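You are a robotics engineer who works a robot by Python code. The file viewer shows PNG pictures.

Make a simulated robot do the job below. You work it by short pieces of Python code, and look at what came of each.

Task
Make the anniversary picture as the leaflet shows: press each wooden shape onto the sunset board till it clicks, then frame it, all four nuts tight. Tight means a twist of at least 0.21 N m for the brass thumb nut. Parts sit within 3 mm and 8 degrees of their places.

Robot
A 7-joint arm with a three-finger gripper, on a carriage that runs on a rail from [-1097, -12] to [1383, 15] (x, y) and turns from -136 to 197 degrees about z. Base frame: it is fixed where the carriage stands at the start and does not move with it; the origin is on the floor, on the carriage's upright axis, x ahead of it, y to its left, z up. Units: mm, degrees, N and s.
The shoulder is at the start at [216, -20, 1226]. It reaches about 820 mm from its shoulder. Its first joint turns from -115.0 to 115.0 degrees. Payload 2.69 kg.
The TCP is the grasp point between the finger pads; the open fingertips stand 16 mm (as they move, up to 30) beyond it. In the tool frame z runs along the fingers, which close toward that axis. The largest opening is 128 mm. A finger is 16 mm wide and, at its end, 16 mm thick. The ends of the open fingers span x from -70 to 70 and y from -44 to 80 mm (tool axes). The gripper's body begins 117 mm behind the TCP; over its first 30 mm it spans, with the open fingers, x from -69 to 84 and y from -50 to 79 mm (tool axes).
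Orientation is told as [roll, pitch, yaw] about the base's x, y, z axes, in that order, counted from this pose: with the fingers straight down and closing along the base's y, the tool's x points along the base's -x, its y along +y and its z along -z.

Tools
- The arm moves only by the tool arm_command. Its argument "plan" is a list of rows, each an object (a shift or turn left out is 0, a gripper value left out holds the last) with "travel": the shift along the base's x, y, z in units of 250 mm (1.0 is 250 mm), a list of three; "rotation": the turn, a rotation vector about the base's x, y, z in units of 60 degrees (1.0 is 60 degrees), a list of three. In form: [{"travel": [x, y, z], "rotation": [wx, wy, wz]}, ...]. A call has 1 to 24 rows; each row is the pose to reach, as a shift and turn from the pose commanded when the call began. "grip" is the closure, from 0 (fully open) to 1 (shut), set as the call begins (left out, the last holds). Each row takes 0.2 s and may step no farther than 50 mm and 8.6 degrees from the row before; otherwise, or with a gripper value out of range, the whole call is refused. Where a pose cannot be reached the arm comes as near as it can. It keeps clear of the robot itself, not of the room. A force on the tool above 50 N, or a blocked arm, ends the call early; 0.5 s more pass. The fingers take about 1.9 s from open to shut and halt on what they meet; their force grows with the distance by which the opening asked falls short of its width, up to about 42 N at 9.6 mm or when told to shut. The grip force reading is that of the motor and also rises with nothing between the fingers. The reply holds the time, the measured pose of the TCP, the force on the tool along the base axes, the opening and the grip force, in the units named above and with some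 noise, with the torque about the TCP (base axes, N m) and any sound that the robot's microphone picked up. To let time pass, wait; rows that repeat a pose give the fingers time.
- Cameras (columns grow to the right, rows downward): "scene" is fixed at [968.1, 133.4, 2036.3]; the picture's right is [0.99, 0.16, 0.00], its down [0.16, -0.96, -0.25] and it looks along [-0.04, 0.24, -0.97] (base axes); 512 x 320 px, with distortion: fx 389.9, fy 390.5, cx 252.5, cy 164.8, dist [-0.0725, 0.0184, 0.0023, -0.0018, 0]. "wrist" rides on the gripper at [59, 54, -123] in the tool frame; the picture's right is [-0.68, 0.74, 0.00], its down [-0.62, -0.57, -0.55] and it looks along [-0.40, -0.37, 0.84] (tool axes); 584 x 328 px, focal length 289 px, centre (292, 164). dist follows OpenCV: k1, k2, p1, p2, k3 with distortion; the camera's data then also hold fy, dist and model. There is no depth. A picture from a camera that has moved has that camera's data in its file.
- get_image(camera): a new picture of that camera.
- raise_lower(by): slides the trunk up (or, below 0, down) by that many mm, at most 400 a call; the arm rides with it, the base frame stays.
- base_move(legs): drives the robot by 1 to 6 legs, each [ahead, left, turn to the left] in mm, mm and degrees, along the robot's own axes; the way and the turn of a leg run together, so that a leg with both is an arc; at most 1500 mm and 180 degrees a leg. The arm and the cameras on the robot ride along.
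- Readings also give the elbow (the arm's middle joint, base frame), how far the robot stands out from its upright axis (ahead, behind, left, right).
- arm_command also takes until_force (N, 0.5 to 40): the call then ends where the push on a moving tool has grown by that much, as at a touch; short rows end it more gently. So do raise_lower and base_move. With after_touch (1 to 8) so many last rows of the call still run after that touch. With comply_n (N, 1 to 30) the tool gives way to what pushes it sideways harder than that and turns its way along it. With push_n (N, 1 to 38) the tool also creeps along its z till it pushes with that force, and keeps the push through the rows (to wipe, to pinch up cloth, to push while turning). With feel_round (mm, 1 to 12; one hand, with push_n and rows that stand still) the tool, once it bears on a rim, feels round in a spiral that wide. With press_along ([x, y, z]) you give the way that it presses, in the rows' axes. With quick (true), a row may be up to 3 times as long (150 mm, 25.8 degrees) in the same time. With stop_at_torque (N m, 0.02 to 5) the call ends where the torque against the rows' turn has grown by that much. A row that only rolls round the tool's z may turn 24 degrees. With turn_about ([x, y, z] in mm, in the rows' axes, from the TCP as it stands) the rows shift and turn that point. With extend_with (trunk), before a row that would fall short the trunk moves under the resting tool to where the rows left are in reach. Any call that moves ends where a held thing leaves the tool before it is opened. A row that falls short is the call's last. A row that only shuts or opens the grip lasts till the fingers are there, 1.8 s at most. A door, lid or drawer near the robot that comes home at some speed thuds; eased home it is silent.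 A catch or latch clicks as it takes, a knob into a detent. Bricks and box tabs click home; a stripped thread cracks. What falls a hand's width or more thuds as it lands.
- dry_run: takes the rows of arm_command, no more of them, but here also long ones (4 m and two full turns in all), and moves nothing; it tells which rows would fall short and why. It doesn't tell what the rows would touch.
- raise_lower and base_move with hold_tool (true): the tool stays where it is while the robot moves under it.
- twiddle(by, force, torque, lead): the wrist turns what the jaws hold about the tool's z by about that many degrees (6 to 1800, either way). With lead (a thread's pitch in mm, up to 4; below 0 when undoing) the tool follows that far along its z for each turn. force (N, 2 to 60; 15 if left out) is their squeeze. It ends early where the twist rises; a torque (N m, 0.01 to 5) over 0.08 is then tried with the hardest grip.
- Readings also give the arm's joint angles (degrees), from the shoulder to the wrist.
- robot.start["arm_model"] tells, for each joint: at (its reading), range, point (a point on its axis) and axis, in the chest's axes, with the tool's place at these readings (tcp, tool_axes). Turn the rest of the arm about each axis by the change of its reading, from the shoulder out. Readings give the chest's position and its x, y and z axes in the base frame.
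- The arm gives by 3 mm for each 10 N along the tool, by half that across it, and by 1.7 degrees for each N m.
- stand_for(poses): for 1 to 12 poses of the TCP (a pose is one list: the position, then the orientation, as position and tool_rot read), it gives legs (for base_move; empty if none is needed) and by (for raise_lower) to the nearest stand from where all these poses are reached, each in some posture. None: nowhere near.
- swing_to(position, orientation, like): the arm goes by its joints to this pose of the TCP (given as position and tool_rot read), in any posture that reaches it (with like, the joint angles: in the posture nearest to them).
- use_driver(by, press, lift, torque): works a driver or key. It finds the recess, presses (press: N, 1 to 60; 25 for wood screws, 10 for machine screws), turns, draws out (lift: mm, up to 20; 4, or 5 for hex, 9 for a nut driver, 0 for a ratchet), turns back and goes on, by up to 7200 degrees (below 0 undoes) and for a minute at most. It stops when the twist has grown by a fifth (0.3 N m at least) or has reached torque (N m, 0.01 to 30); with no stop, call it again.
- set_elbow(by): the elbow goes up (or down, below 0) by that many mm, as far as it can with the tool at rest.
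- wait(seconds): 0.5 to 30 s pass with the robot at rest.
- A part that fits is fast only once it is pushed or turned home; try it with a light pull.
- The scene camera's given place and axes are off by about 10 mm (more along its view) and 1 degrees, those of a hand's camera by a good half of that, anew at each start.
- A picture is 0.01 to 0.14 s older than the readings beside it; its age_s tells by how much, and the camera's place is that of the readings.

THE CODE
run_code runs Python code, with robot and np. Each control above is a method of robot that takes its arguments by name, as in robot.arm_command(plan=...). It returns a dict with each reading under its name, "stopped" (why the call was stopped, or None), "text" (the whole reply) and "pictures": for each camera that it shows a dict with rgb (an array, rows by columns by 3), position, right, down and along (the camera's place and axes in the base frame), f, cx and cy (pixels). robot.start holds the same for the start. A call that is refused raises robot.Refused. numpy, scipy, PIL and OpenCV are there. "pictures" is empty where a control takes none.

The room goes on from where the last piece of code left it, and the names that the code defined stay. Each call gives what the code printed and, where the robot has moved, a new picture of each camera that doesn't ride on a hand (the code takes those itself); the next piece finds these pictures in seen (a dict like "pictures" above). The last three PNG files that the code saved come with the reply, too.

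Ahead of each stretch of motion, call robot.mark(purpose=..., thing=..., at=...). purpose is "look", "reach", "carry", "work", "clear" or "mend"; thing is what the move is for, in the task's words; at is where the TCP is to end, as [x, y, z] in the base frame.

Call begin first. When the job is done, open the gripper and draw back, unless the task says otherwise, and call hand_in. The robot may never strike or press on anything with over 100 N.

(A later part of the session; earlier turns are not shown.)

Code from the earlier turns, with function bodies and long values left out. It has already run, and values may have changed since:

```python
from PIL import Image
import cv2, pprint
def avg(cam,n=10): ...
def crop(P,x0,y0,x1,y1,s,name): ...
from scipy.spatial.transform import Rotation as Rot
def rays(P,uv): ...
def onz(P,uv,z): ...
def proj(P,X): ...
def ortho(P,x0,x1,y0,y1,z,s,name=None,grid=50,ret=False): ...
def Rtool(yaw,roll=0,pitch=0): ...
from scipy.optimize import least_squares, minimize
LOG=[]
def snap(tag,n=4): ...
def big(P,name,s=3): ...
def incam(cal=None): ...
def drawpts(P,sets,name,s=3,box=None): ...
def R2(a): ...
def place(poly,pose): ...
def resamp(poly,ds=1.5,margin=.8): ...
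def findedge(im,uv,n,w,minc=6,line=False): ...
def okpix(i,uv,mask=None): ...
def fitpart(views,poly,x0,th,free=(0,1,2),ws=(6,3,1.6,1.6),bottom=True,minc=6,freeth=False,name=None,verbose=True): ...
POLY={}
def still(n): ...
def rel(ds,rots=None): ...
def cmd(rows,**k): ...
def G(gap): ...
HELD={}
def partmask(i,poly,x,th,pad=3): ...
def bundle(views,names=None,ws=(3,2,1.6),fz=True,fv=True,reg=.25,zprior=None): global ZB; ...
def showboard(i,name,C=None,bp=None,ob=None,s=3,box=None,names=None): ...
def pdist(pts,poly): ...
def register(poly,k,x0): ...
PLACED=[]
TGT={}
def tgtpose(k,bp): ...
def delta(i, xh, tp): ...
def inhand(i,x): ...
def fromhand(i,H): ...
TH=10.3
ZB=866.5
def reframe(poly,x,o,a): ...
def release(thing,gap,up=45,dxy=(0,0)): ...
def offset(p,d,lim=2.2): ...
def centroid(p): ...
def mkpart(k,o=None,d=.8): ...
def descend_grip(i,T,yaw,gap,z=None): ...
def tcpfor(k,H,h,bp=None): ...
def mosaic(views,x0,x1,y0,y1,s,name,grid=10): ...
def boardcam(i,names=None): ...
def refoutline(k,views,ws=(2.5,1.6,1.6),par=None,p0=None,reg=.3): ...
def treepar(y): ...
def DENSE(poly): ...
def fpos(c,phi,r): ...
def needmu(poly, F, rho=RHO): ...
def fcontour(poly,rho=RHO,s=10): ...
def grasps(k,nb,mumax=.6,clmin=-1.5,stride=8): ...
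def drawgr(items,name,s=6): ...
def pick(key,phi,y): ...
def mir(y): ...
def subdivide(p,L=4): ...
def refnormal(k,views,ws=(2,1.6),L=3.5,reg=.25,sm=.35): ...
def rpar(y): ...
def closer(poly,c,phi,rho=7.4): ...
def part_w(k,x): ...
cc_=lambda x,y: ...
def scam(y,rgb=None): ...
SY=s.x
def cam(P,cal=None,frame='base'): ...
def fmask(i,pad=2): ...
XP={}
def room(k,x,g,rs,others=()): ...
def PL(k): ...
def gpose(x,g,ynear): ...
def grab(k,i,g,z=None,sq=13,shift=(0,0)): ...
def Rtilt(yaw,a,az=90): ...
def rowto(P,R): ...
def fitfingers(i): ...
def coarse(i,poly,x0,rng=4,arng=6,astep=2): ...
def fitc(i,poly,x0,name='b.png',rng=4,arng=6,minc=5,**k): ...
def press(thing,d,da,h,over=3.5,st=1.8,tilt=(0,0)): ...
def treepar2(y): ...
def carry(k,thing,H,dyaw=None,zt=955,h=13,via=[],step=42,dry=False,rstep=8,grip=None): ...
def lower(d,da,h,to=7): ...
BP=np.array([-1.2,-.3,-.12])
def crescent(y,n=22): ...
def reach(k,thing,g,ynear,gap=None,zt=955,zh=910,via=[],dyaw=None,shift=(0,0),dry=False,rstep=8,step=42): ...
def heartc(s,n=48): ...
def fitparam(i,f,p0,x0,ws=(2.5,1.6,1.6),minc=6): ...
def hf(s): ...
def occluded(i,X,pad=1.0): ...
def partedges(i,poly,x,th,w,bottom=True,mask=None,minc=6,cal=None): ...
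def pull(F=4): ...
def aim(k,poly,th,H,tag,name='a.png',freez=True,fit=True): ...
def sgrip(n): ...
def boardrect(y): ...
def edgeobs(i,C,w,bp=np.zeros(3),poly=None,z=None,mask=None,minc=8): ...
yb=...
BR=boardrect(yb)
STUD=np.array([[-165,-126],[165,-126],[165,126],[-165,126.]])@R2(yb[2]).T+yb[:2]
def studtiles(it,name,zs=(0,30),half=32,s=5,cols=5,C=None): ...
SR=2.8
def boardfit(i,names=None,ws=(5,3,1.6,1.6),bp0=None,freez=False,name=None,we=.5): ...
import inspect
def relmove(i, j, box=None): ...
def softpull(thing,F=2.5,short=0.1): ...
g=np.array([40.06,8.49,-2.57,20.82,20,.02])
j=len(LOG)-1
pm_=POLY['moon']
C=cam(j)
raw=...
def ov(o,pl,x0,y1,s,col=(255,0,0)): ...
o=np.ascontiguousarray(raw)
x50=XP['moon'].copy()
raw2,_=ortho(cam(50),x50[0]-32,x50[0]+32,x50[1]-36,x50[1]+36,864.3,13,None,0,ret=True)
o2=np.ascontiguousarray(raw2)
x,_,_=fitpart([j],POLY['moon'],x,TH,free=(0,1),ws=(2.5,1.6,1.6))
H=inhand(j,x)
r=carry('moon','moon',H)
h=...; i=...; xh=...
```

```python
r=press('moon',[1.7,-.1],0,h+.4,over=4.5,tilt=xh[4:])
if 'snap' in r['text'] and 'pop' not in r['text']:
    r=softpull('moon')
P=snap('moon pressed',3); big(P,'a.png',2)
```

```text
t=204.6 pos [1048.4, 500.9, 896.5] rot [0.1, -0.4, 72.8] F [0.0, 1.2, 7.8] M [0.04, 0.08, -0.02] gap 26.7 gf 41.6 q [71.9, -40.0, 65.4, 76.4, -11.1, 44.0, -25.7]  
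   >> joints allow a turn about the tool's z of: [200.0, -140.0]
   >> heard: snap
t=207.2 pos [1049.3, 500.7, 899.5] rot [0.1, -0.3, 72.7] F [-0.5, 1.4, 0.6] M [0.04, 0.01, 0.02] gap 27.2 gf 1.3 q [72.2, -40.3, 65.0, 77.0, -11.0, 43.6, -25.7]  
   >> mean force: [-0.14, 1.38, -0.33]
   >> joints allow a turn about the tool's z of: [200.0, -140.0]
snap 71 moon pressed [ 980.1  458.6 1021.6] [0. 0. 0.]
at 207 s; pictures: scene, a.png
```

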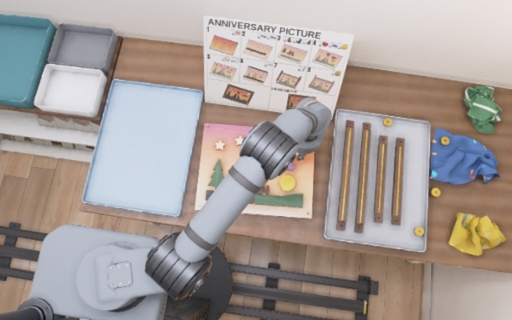

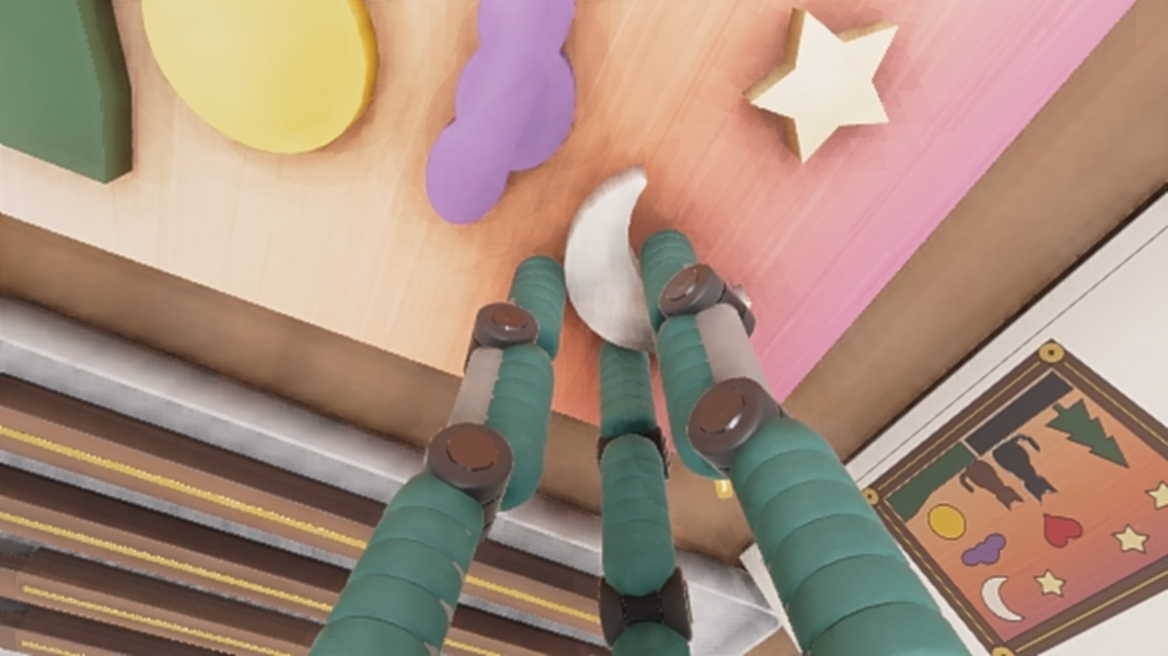

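```python
im=np.hstack([cv2.resize(LOG[j]['rgb'][70:195,265:390].astype(np.float32),None,fx=6,fy=6,interpolation=cv2.INTER_LANCZOS4) for j in (70,71)])
Image.fromarray(np.clip(im,0,255).astype(np.uint8)).save('a.png')
relmove(70,71)
x0=fromhand(71,H); print('if it rode with the hand',x0)
HELD[71]=HELD[70]; print(boardfit(71,freez=True))
for j in (70,71):
    x1,_,_=fitpart([j],POLY['moon'],fromhand(j,H),TH,free=(0,1,3),ws=(2.5,1.6,1.6)); print(j,inhand(j,x1)[0])
```

```text
70 -> 71 held point moved [  2.36  -1.15 -10.13] turn [-1.95 -1.22 -0.86] n 26 med 0.53
if it rode with the hand [1041.87  504.28    4.35  877.92   -0.02   -0.17]
board [ 0.15  0.6  -0.2 ] dz -0.60 n 83 med 0.03 sd [0.79 0.85 0.12 1.  ]
(array([ 0.15,  0.6 , -0.2 ]), np.float64(-0.6000212112054789))
fit [1037.56  503.51    4.48  893.01   -0.63   -0.42] th 10.30 n 32 med 0.24 sd [0.43 0.21 0.86]
70 [ 1.48 10.   16.96]
fit [1040.68  504.2     4.35  879.48   -0.02   -0.17] th 10.30 n 35 med 0.17 sd [0.44 0.24 0.84]
71 [-0.22  9.1  19.54]
at 207 s; pictures: a.png
```

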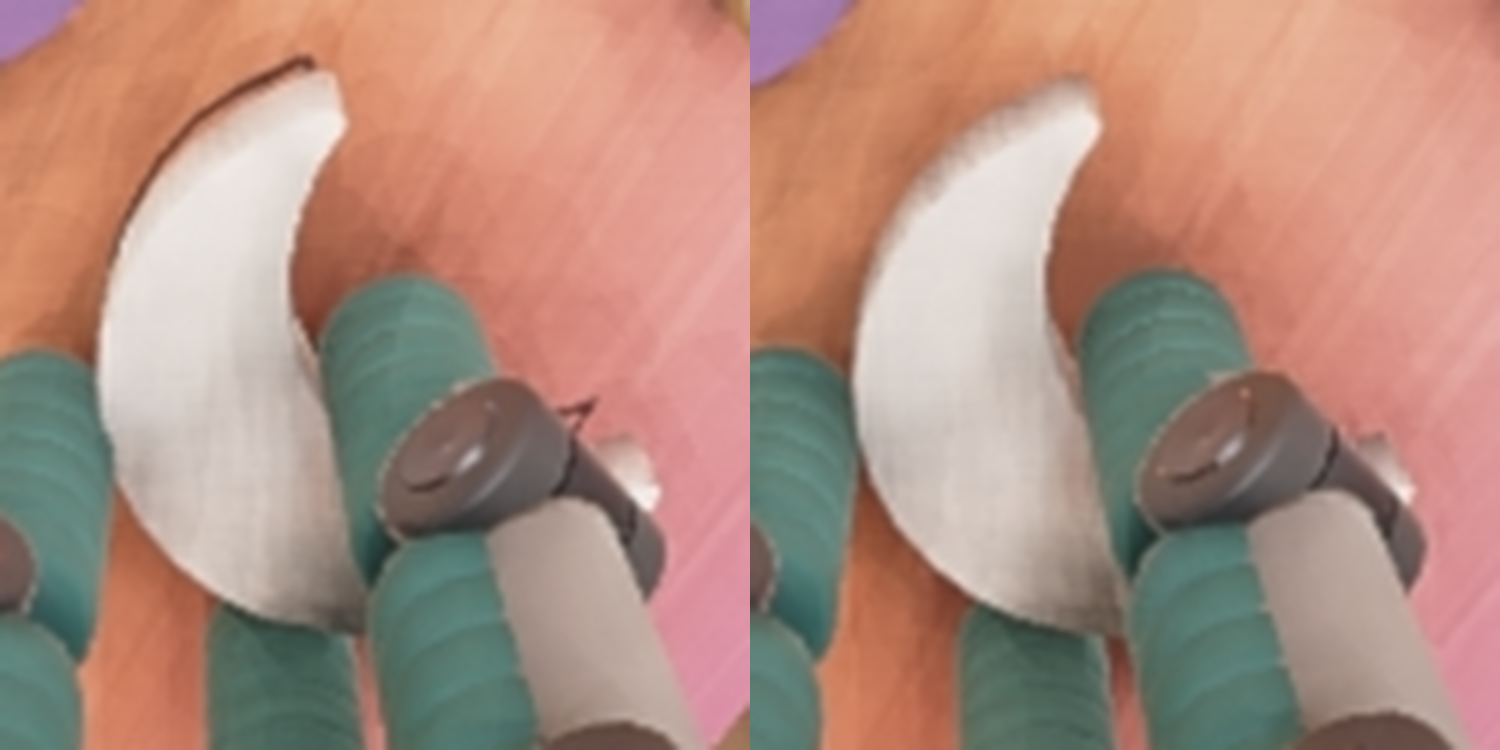

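```python
r=cmd(still(3)+rel([[0,0,z] for z in (.6,1.2,1.2,1.2,1.2)]),grip=G(25.7))
```

```text
t=209.2 pos [1049.4, 501.0, 899.7] rot [0.2, -0.4, 72.6] F [0.1, 2.0, 0.4] M [0.01, 0.01, -0.01] gap 26.5 gf 3.8 q [72.3, -40.3, 64.9, 77.2, -10.8, 43.5, -25.7]  
   >> mean force: [-0.77, 2.53, -0.1]
   >> joints allow a turn about the tool's z of: [200.0, -140.0]
at 209 s; pictures: scene
```

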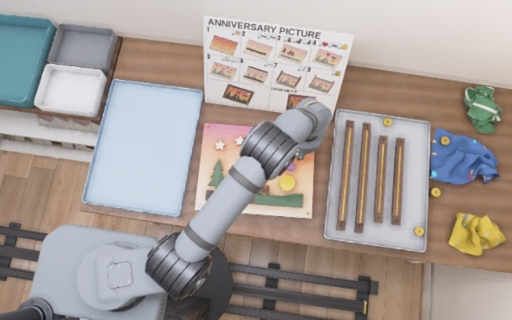

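```python
r=cmd(rel([[0,0,z] for z in (.8,1.5,1.5,1.5,1.5)])); P=snap('moon pull',3)
im=np.hstack([cv2.resize(LOG[j]['rgb'][70:195,265:390].astype(np.float32),None,fx=6,fy=6,interpolation=cv2.INTER_LANCZOS4) for j in (71,72)])
Image.fromarray(np.clip(im,0,255).astype(np.uint8)).save('a.png')
```

```text
t=210.3 pos [1048.9, 501.1, 898.5] rot [0.2, -0.4, 72.6] F [0.0, 2.9, -0.9] M [0.05, 0.0, -0.05] gap 26.5 gf 4.2 q [72.3, -40.3, 64.7, 77.3, -10.8, 43.6, -25.7]  
   >> mean force: [-0.13, 2.91, -1.15]
   >> joints allow a turn about the tool's z of: [200.0, -140.0]
snap 72 moon pull [ 981.1  457.9 1023. ] [0. 0. 0.]
at 210 s; pictures: scene, a.png
```

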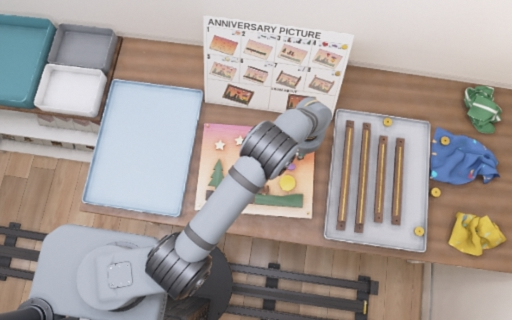

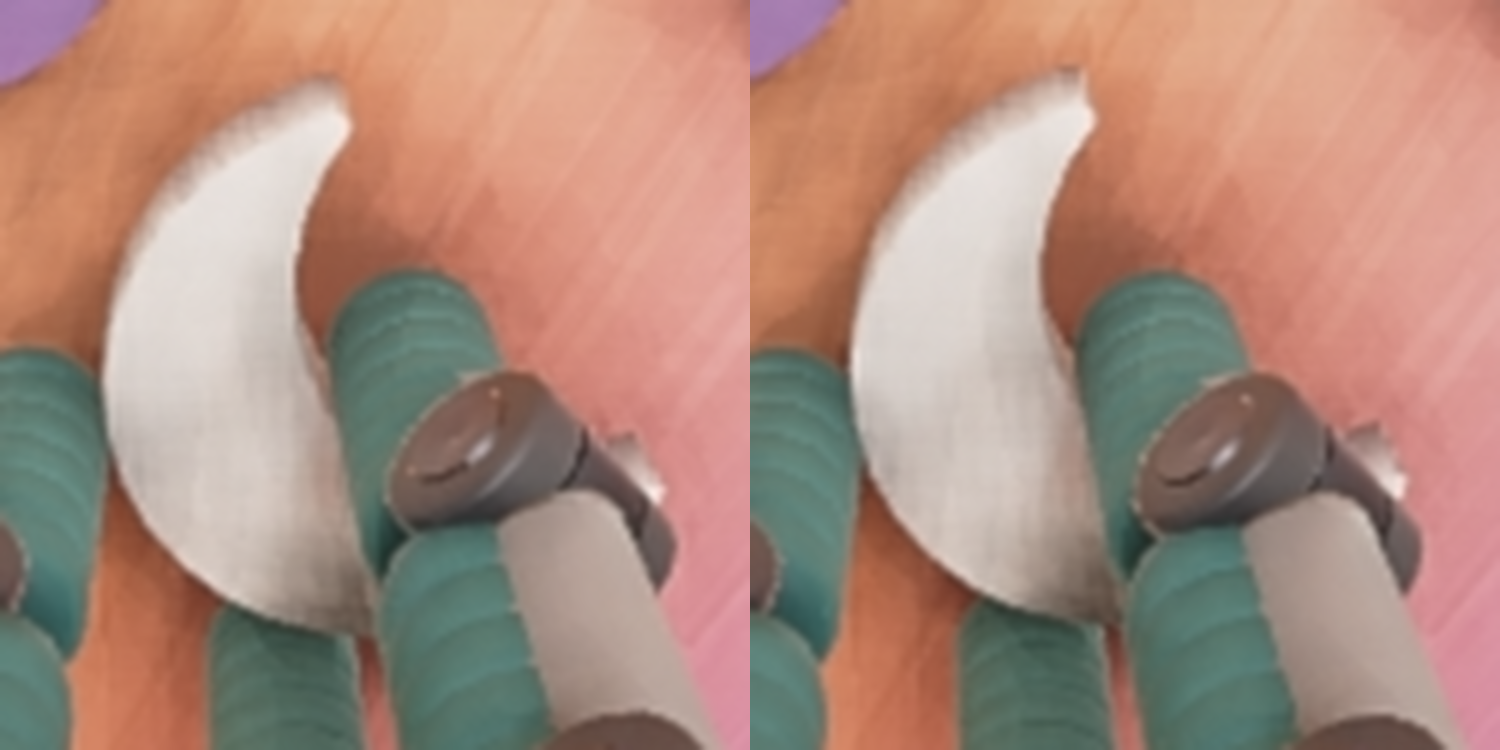

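```python
PLACED.append('moon'); r=release('moon',42,62)
P=snap('moon released',4); big(P,'a.png',3)
S=avg('scene',10); SC2=scam(SY,S['rgb']); ortho(SC2,700,1560,220,700,870,2,'b.png',50)
print(STUD, SR, BR, yb)
```

```text
t=212.1 pos [1049.7, 500.8, 964.0] rot [0.2, -0.1, 72.7] F [-0.4, -1.0, 0.3] M [0.03, -0.02, 0.05] gap 42.7 gf 0.1 q [71.3, -39.4, 55.5, 79.9, -13.7, 51.9, -27.7]  
   >> joints allow a turn about the tool's z of: [200.0, -140.0]
snap 73 moon released [ 980.6  458.9 1087.5] [0. 0. 0.]
[[ 775.16  287.47]
 [1104.04  314.61]
 [1083.31  565.75]
 [ 754.43  538.61]] 2.8 [[ 763.73  273.2 ]
 [1117.65  302.41]
 [1094.74  580.02]
 [ 740.82  550.81]] [929.24 426.61   4.72 355.12 278.56]
at 212 s; pictures: scene, a.png, b.png
```

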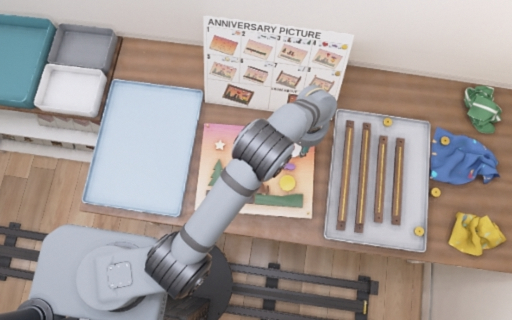

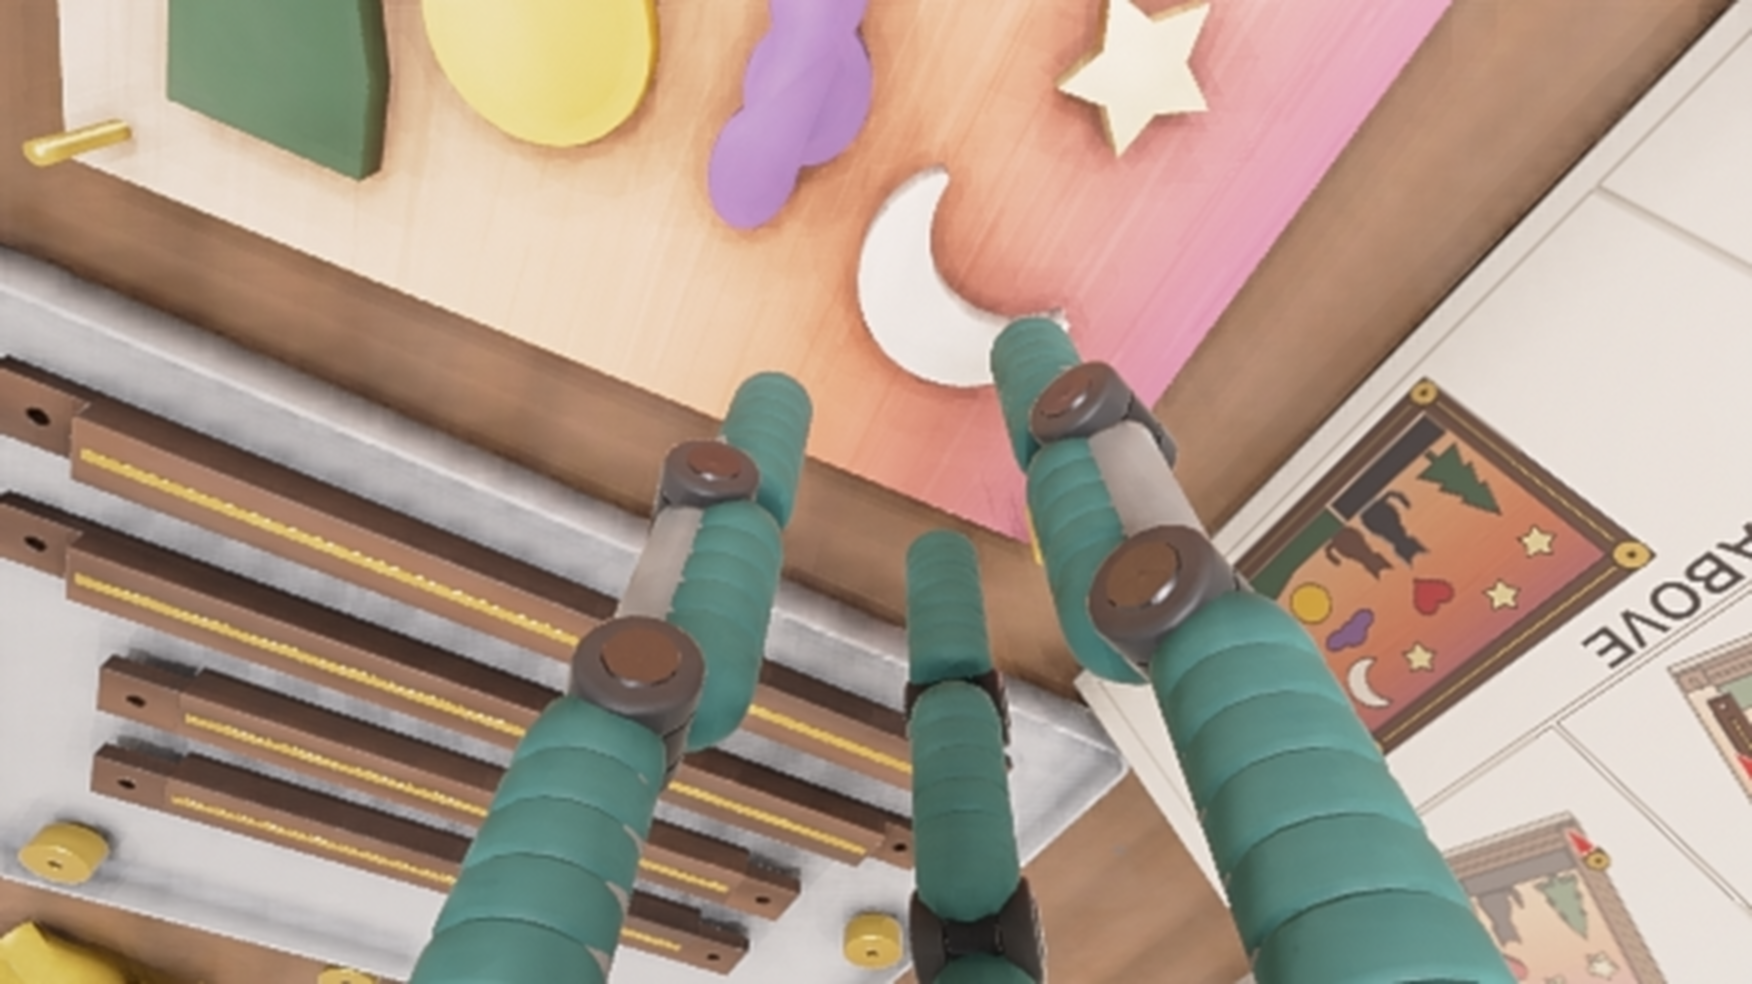

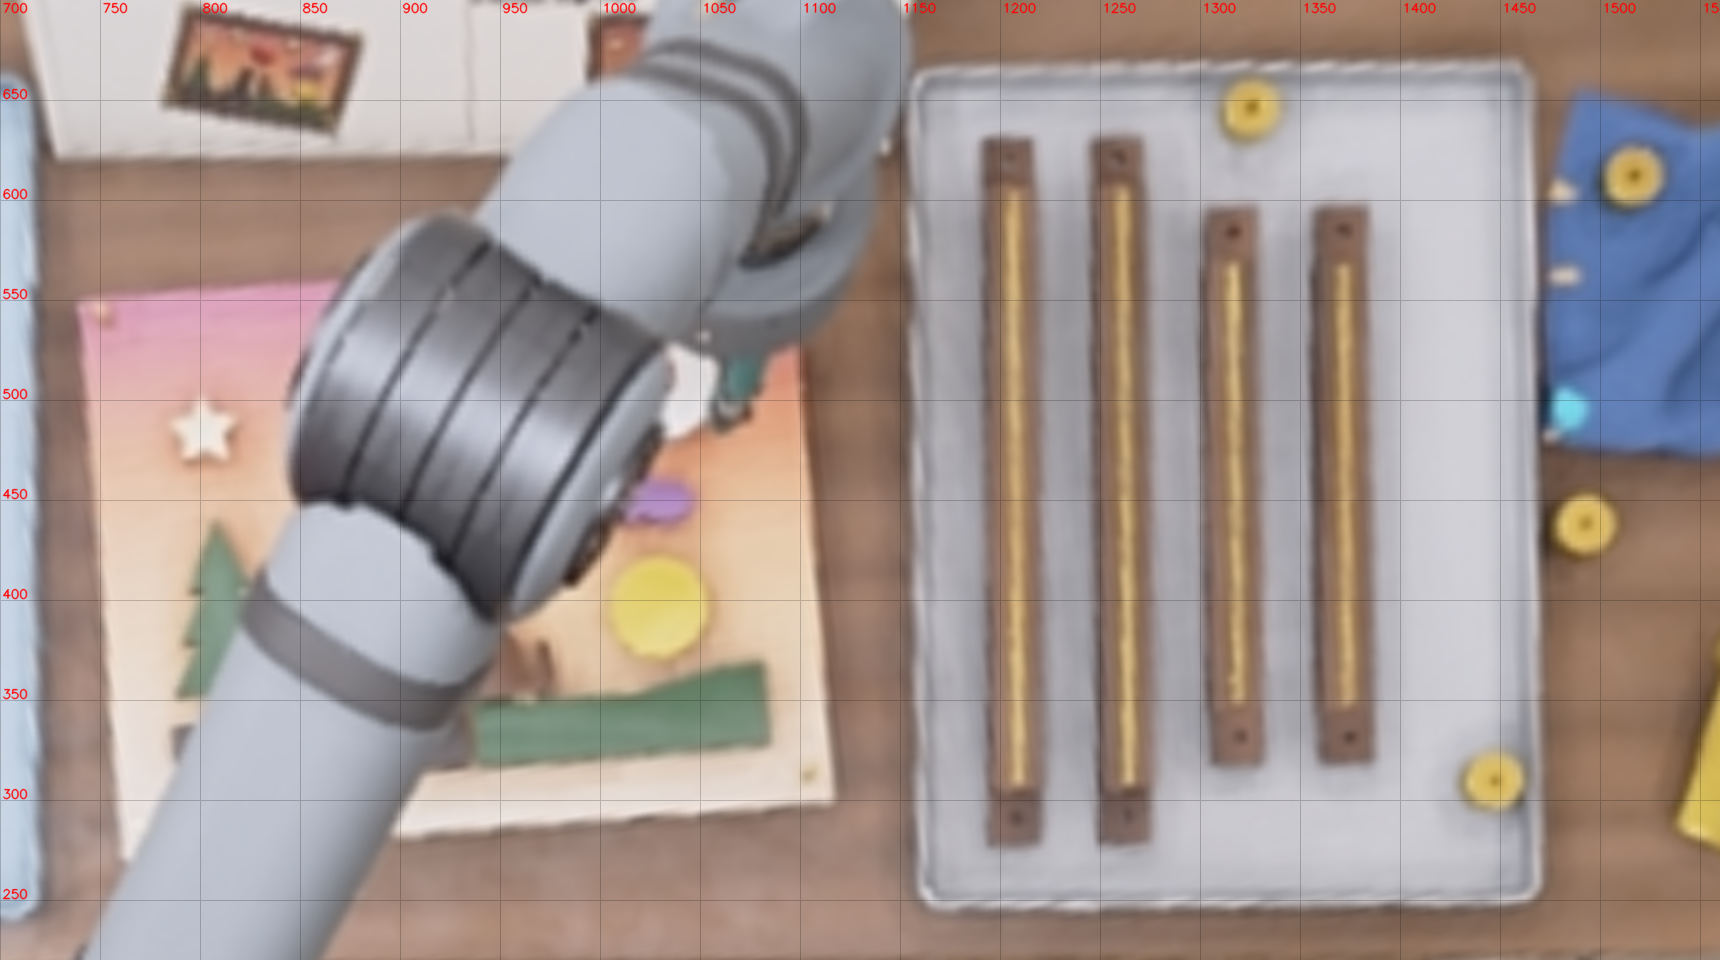

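```python
crop(LOG[73],0,105,110,300,5,'a.png'); crop(LOG[66],0,170,110,300,8,'b.png'); crop(LOG[67],0,160,130,260,9,'c.png')
```

```text
at 212 s; pictures: a.png, b.png, c.png
```

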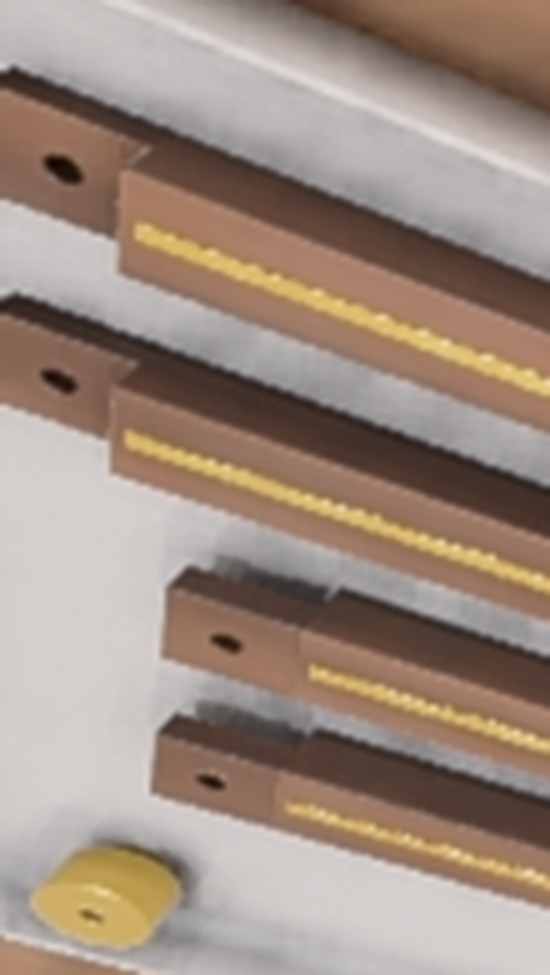

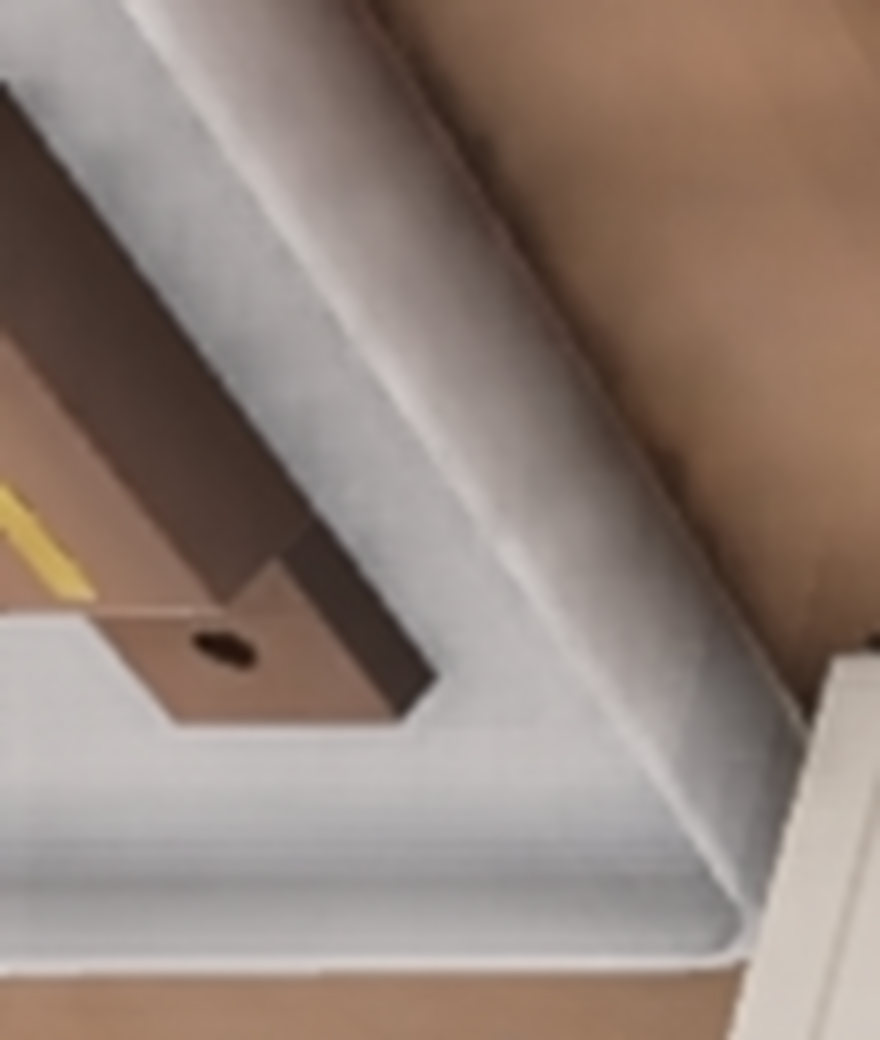

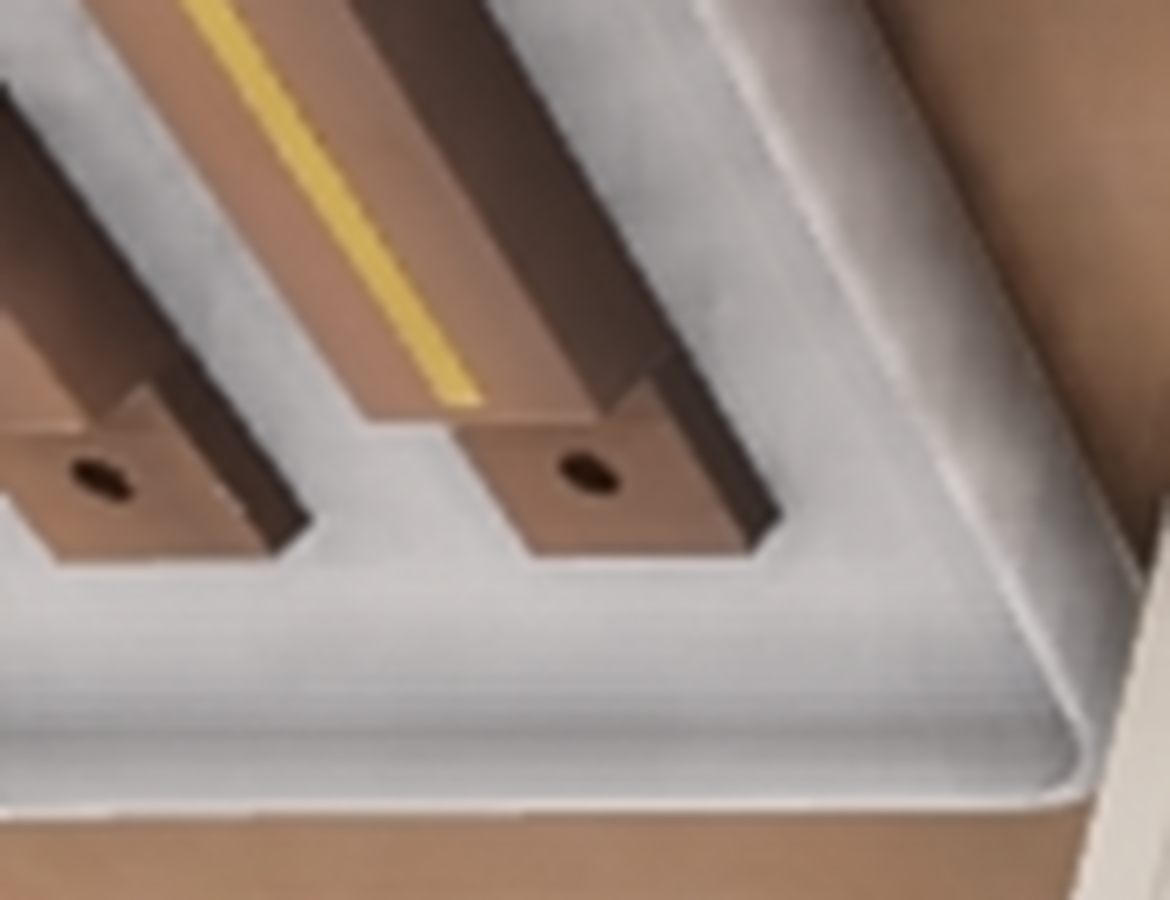

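```python
BD=dict(W=26.,T=16.,Ll=26.5,Tl=8.,long=178.,short=139.)
HH=dict(long=165.,short=126.)
def barboxes(kind,D):
    L=D[kind]; w=D['W']/2; T=D['T']; a=L-D['Ll']
    zl=(-T,-T+D['Tl']) if kind=='long' else (-D['Tl'],0)
    return [np.array([[-a,-w,-T],[a,w,0]]),np.array([[-L,-w,zl[0]],[L,w,zl[1]]])]
def barsegs(kind,D):
    L=D[kind]; w=D['W']/2; T=D['T']; a=L-D['Ll']
    if kind=='long': pr=[(-L,-T),(L,-T),(L,-T+D['Tl']),(a,-T+D['Tl']),(a,0),(-a,0),(-a,-T+D['Tl']),(-L,-T+D['Tl'])]; cc=(3,6)
    else: pr=[(-L,0),(L,0),(L,-D['Tl']),(a,-D['Tl']),(a,-T),(-a,-T),(-a,-D['Tl']),(-L,-D['Tl'])]; cc=(3,6)
    S=[]
    for k,(p,q) in enumerate(zip(pr,pr[1:]+pr[:1])):
        for s in (-w,w): S.append([[p[0],s,p[1]],[q[0],s,q[1]]])
        if k not in cc: S.append([[p[0],-w,p[1]],[p[0],w,p[1]]])
    return np.array(S)
def barR(x): return Rot.from_rotvec(np.radians([x[4],x[5],0])).as_matrix()@Rot.from_euler('z',x[2],degrees=True).as_matrix()
def bar3d(x,p): return np.atleast_2d(p)@barR(x).T+[x[0],x[1],x[3]]
def hitbar(c,X,kind,x,D=None,sh=.15):
    R=barR(x); o=np.array([x[0],x[1],x[3]]); a=(X-o)@R; d=(c-o)@R-a; d[np.abs(d)<1e-9]=1e-9; out=np.zeros(len(X),bool)
    for B in barboxes(kind,D or BD):
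        t0=(B[0]+sh-a)/d; t1=(B[1]-sh-a)/d; tn=np.minimum(t0,t1).max(1); tf=np.maximum(t0,t1).min(1); out|=(tn<tf)&(tf>0)&(tn<1)
    return out
def barobs(i,kind,x,w,D=None,others=[],C=None,minc=5,step=2.5):
    D=D or BD; C=C or cam(i); S=barsegs(kind,D); k=[];t=[]
    for n,s in enumerate(S):
        l=np.linalg.norm(s[1]-s[0]); m=max(int((l-3)/(step if l<60 else 2*step)),1); u=(np.linspace(2,l-2,m+1))/l; k+=[n]*len(u); t+=list(u)
    k=np.array(k); t=np.array(t)[:,None]; p=S[k,0]*(1-t)+S[k,1]*t; X=bar3d(x,p); dr=S[k,1]-S[k,0]; dr/=np.linalg.norm(dr,axis=1,keepdims=True)
    ok=((X-C['position'])@C['along']>30)&~hitbar(C['position'],X,kind,x,D)
    for kk,xx in others: ok&=~hitbar(C['position'],X,kk,xx,D,sh=-1.2)
    uv=proj(C,X); tg=proj(C,bar3d(x,p+dr))-uv; nn=np.c_[tg[:,1],-tg[:,0]]; nn/=np.linalg.norm(nn,axis=1,keepdims=True)
    vis=ok.copy(); ok&=okpix(i,uv)
    # drop points with another visible edge close by
    from scipy.spatial import cKDTree
    dk=np.concatenate([np.full(60,n) for n in range(len(S))]); tt=np.tile(np.linspace(0,1,60),len(S))[:,None]
    dense=[];did=[]
    for n,s in enumerate(S):
        l=np.linalg.norm(s[1]-s[0]); tt=np.linspace(0,1,int(l*1.5)+2)[:,None]; Q=bar3d(x,s[0]*(1-tt)+s[1]*tt); v=~hitbar(C['position'],Q,kind,x,D)&((Q-C['position'])@C['along']>30); dense.append(proj(C,Q[v]) if v.any() else np.zeros((0,2))); did+=[n]*v.sum()
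    dense=np.vstack(dense); did=np.array(did); tr=cKDTree(dense)
    for a in np.where(ok)[0]:
        if (did[tr.query_ball_point(uv[a],max(2.6,w*1.2))]!=k[a]).any(): ok[a]=False
    if not ok.any(): return None
    ii=np.where(ok)[0]; off,good,_=findedge(C['rgb'],uv[ii],nn[ii],w,minc); ii=ii[good]
    return dict(k=k[ii],t=t[ii],uv=uv[ii]+nn[ii]*off[good,None],nn=nn[ii],model=dense) if len(ii) else None
def barres(C,kind,x,e,D=None):
    S=barsegs(kind,D or BD); p=S[e['k'],0]*(1-e['t'])+S[e['k'],1]*e['t']
    return ((proj(C,bar3d(x,p))-e['uv'])*e['nn']).sum(1)
# first guesses from corners
C=cam(66); f=lambda a,b:[a/8-.5,170+b/8-.5]
b=onz(C,[f(437,680)],854.3)[0]; print('bottom corner',b)
for nm,uv in (('lap top corner',f(400,720)),):
    v=rays(C,uv)[0]; s=((b-C['position'])[:2]@v[:2])/(v[:2]@v[:2]); print(nm,C['position']+s*v)
b2=onz(C,[f(317,520)],854.3)[0]; v=rays(C,f(226,606))[0]; s=((b2-C['position'])[:2]@v[:2])/(v[:2]@v[:2]); print(b2,'body top',C['position']+s*v)
print(onz(C,[f(400,720),f(176,724),f(225,650)],862))
```

```text
bottom corner [1191.86  634.13  854.3 ]
lap top corner [1192.01  633.97  859.81]
[1192.49  608.54  854.3 ] body top [1192.78  608.18  866.12]
[[1189.07  631.19  862.  ]
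 [1214.09  631.8   862.  ]
 [1202.3   619.8   862.  ]]
at 212 s; pictures: none, as the robot has not moved
```

```python
BD.update(T=12.,Tl=6.,Ll=26.)
KIND=dict(L1='long',L2='long',S1='short',S2='short')
XB=dict(L1=np.array([1207,456.5,90.7,866.3,0,0]),L2=np.array([1262,457,90.7,866.3,0,0]),S1=np.array([1319,458,90.7,866.3,0,0]),S2=np.array([1374,458.5,90.7,866.3,0,0]))
def showbars(i,name,XB_,C=None,E=[],box=None,s=3):
    C=C or cam(i); pts=[]
    for k,x in XB_.items():
        S=barsegs(KIND[k],BD)
        for s_ in S:
            l=np.linalg.norm(s_[1]-s_[0]); tt=np.linspace(0,1,int(l/2)+2)[:,None]; Q=bar3d(x,s_[0]*(1-tt)+s_[1]*tt); v=~hitbar(C['position'],Q,KIND[k],x)&((Q-C['position'])@C['along']>30)
            if v.any(): pts.append(proj(C,Q[v]))
        pts.append(proj(C,holes(k,x)))
    pts=np.vstack(pts); pts=pts[(np.abs(pts)<2000).all(1)]
    drawpts(C,[(pts,(255,0,0))]+[(e['uv'],(0,255,255)) for e in E if e],name,s=s,box=box)
def holes(k,x,top=True):
    kind=KIND[k]; z=(-BD['T']+BD['Tl'] if kind=='long' else 0)-(0 if top else BD['Tl'])
    return bar3d(x,np.array([[-HH[kind],0,z],[HH[kind],0,z]]))
showbars(73,'a.png',XB,box=(0,100,400,328),s=4)
```

```text
at 212 s; pictures: a.png
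```

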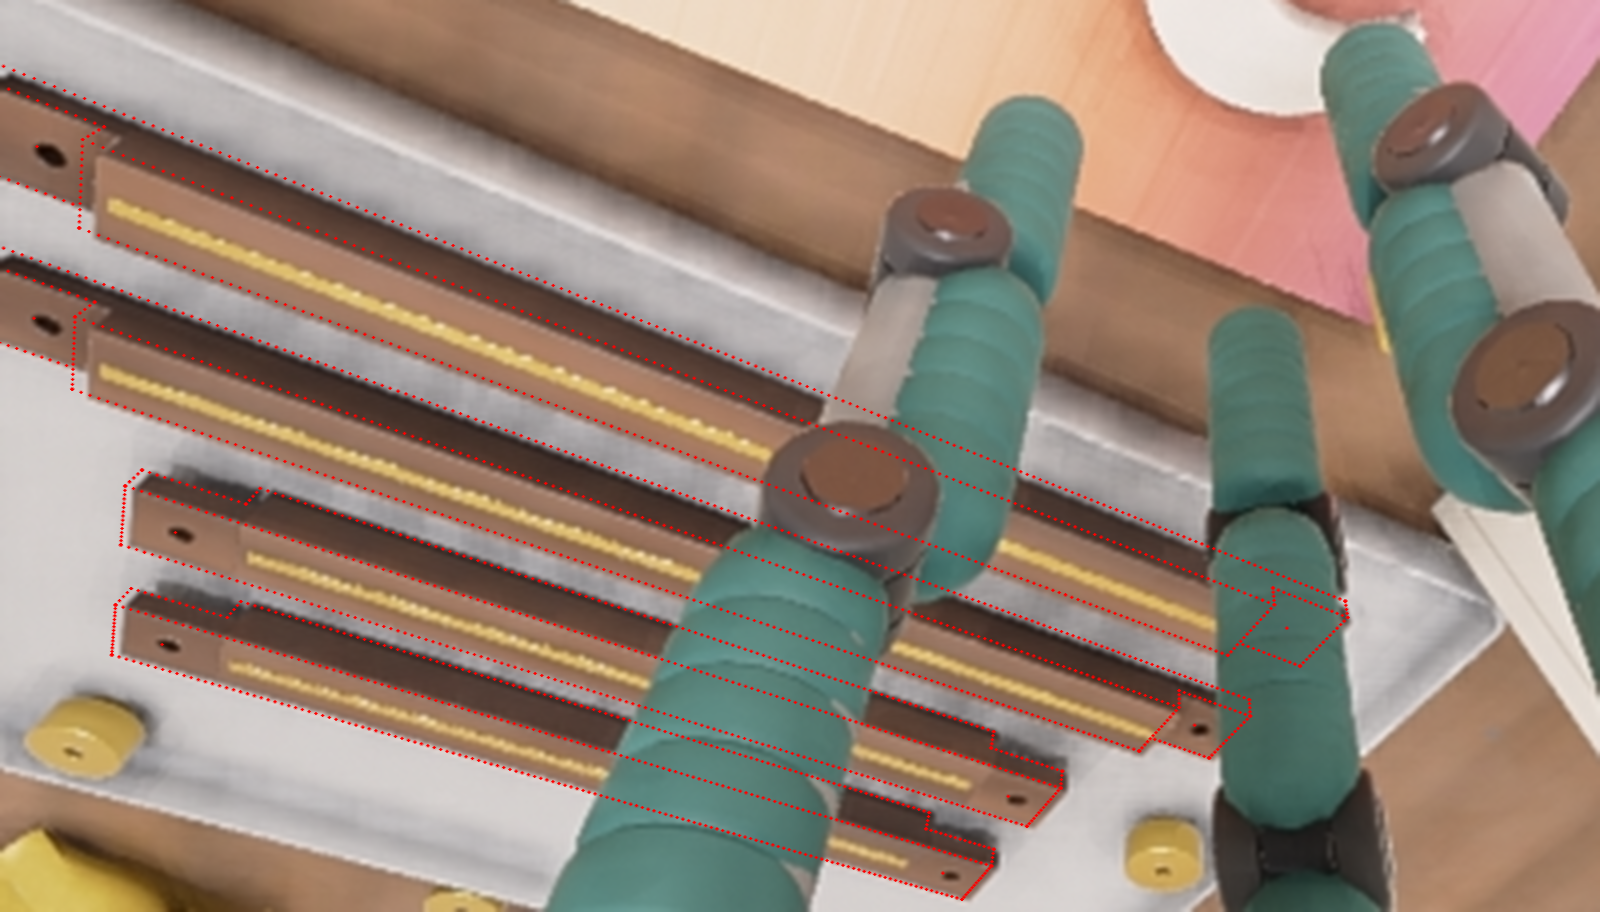

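```python
XB['L1'][:3]=[1208.5,458.5,90.9]; XB['L2'][:3]=[1263,458.5,90.8]; XB['S1'][:3]=[1319.5,459.3,90.7]; XB['S2'][:3]=[1374,459.5,90.7]
BD.update(long=177.,short=138.)
names=list(XB); keys=['W','T','Ll','Tl','long','short']; views=[73,70,67,66]
sh={v:np.zeros(3) for v in views}
def Cv(v,s): C=dict(cam(v)); C['position']=C['position']+s; return C
sh[67]=np.array([2.,1,0]); sh[66]=np.array([2.,1,0])
for w in (3,2,1.6,1.6):
    E={(v,k):barobs(v,KIND[k],XB[k],w,C=Cv(v,sh[v]),others=[(KIND[q],XB[q]) for q in names if q!=k]) for v in views for k in names}
    def unpack(y):
        D=dict(zip(keys,y[:6])); X={k:np.r_[y[6+3*n:9+3*n],854.3+D['T'],0,0] for n,k in enumerate(names)}; s={v:y[18+3*n:21+3*n] for n,v in enumerate(views)}; return D,X,s
    def res(y):
        D,X,s=unpack(y); return np.r_[np.concatenate([barres(Cv(v,s[v]),KIND[k],X[k],e,D) for (v,k),e in E.items() if e]),np.concatenate([s[v]*.7 for v in views])]
    s=least_squares(res,np.r_[[BD[k] for k in keys],np.concatenate([XB[k][:3] for k in names]),np.concatenate([sh[v] for v in views])],loss='cauchy',f_scale=.5)
    D,XB,sh=unpack(s.x); BD.update(D)
print({k:round(v,2) for k,v in BD.items()},XB,sh,len(s.fun),np.median(np.abs(s.fun)))
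showbars(73,'a.png',XB,C=Cv(73,sh[73]),E=[E[73,k] for k in names],box=(0,100,400,328),s=4)
showbars(67,'b.png',XB,C=Cv(67,sh[67]),E=[E[67,k] for k in names],box=(0,100,130,260),s=6)
```

```text
{'W': np.float64(25.44), 'T': np.float64(12.8), 'Ll': np.float64(26.17), 'Tl': np.float64(5.82), 'long': np.float64(177.87), 'short': np.float64(138.94)} {'L1': array([1207.54,  457.76,   90.58,  867.1 ,    0.  ,    0.  ]), 'L2': array([1262.16,  458.49,   90.54,  867.1 ,    0.  ,    0.  ]), 'S1': array([1316.78,  458.68,   90.54,  867.1 ,    0.  ,    0.  ]), 'S2': array([1371.22,  459.34,   90.53,  867.1 ,    0.  ,    0.  ])} {73: array([-0.92, -1.65,  0.14]), 70: array([ 0.08,  0.  , -1.02]), 67: array([-0.06,  0.1 , -0.12]), 66: array([0.46, 0.17, 0.68])} 982 0.08226363951622583
at 212 s; pictures: a.png, b.png
```

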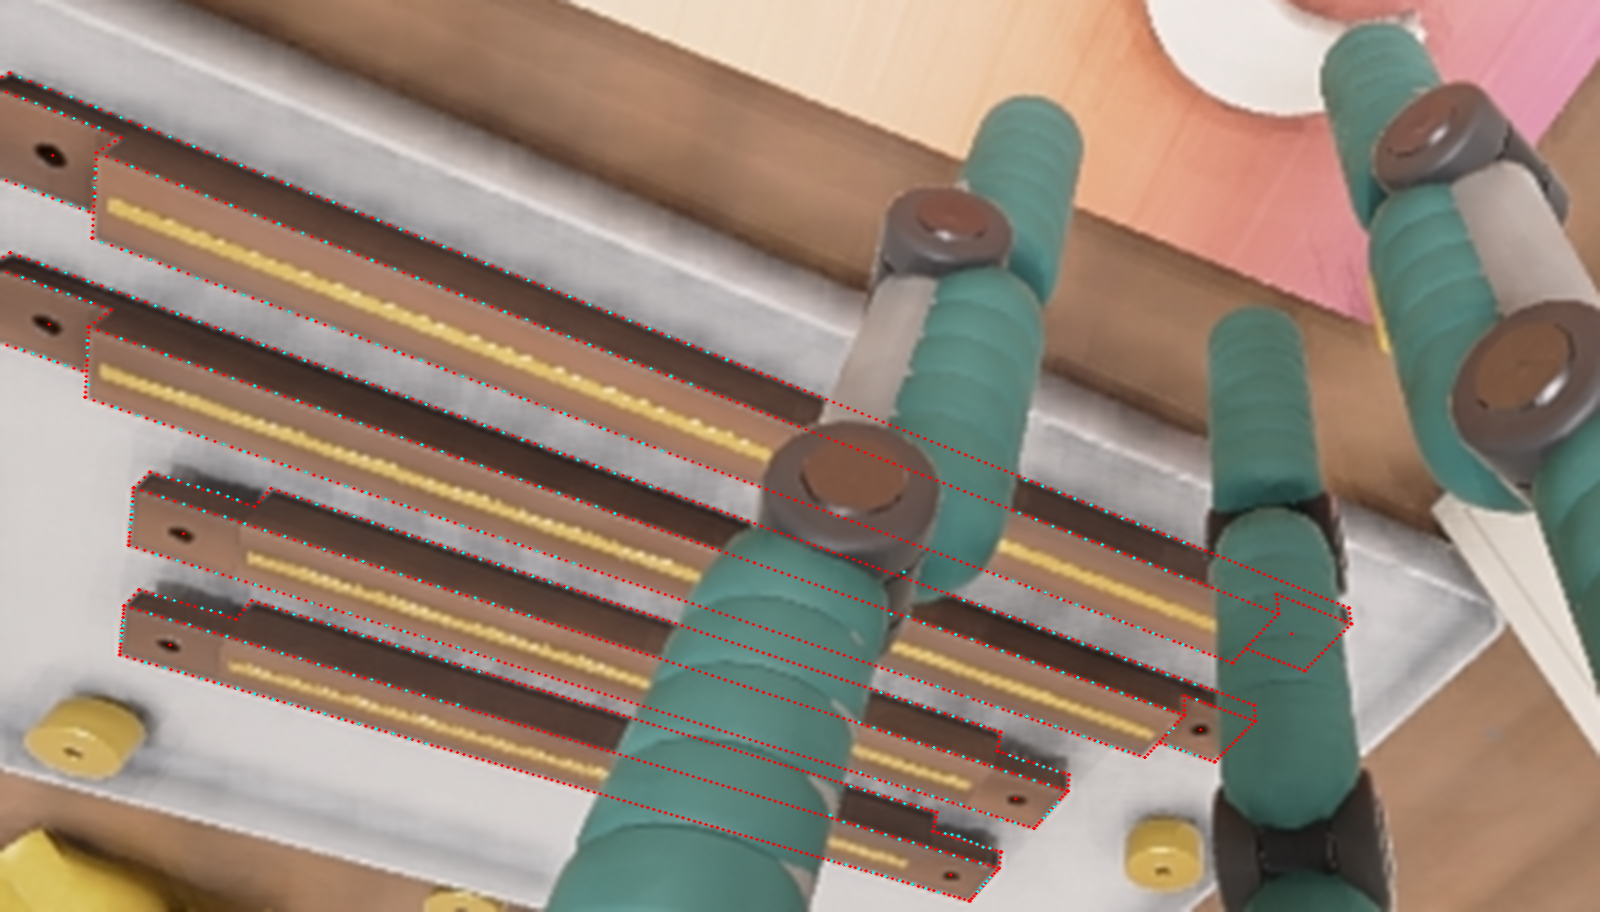

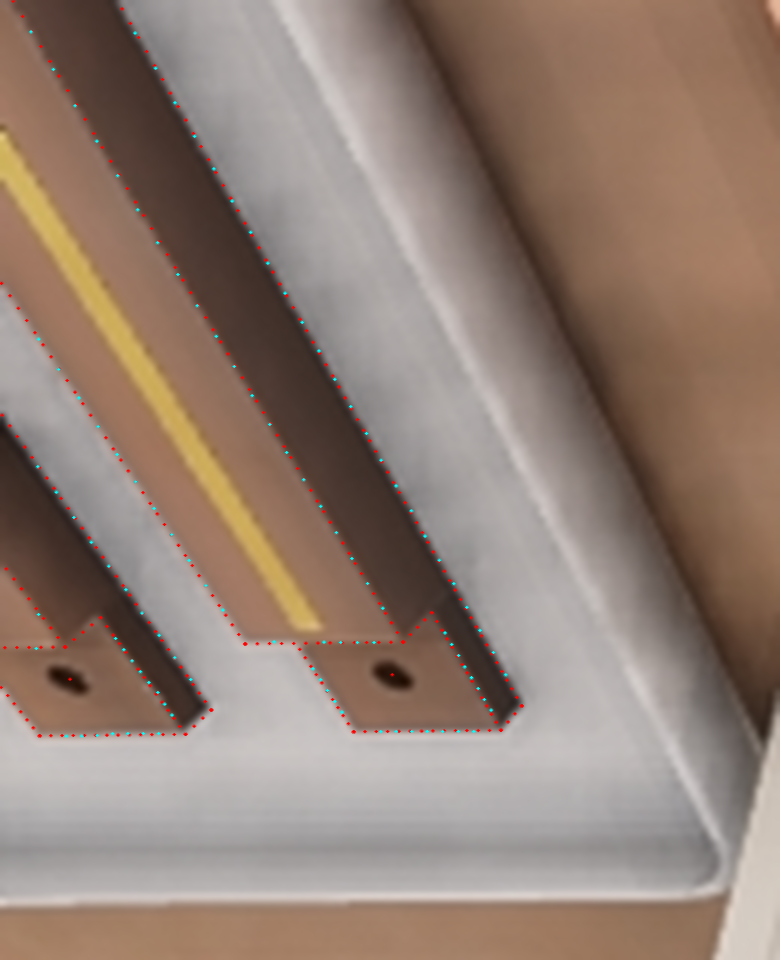

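```python
def simcam(t,R):
    c,Rc=incam()[:2]; C=dict(cam(73)); C['position']=t+R@c; M=R@Rc; C['right'],C['down'],C['along']=M[:,0],M[:,1],M[:,2]; return C
RB=(BD['W']+14.7)/1.5
def bargrip(x,off,z): return np.r_[place(np.array([[off,RB/4]]),x)[0],z],x[2]-60
for off in (0,10,15,20,25):
    T,yaw=bargrip(XB['L1'],off,887.5); C=simcam(T,Rtool(yaw)); print(off,proj(C,holes('L1',XB['L1'])).ravel(),proj(C,bar3d(XB['L1'],np.array([[-178,0,-7],[178,0,-7]]))).ravel())
tob=lambda p:(p-yb[:2])@R2(yb[2])
for k in PLACED:
    q=tob(place(POLY[k] if k in POLY else POLY['star1'],TGT[k])); print(k,q.min(0),q.max(0))
print(tob(STUD))
```

```text
0 [ 72.1  201.22 608.12 102.13] [ 55.86 204.21 635.58  97.04]
10 [ 59.57 203.53 587.39 105.96] [ 43.54 206.48 614.38 100.96]
15 [ 53.37 204.68 577.16 107.85] [ 37.45 207.61 603.91 102.89]
20 [ 47.2  205.82 567.01 109.73] [ 31.39 208.73 593.54 104.81]
25 [ 41.08 206.95 556.96 111.59] [ 25.38 209.84 583.26 106.71]
black [-148.32 -109.64] [ -1.57 -77.23]
green [   2.12 -109.56] [148.13 -67.84]
bcat [-67.38 -77.06] [-10.73   6.62]
rcat [ -3.54 -76.95] [43.98 -6.75]
tree [-144.94  -74.88] [-90.82  24.78]
heart [-29.32  16.29] [13.86 56.59]
cloud [52.03  4.46] [120.05  32.9 ]
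sun [ 74.26 -61.65] [122.08 -13.83]
star1 [-136.97   51.84] [-102.57   84.57]
star2 [-74.76  70.88] [-40.36 103.61]
star3 [33.   68.41] [ 67.4  101.14]
moon [85.84 45.37] [135.94 100.77]
[[-165. -126.]
 [ 165. -126.]
 [ 165.  126.]
 [-165.  126.]]
at 212 s; pictures: none, as the robot has not moved
```

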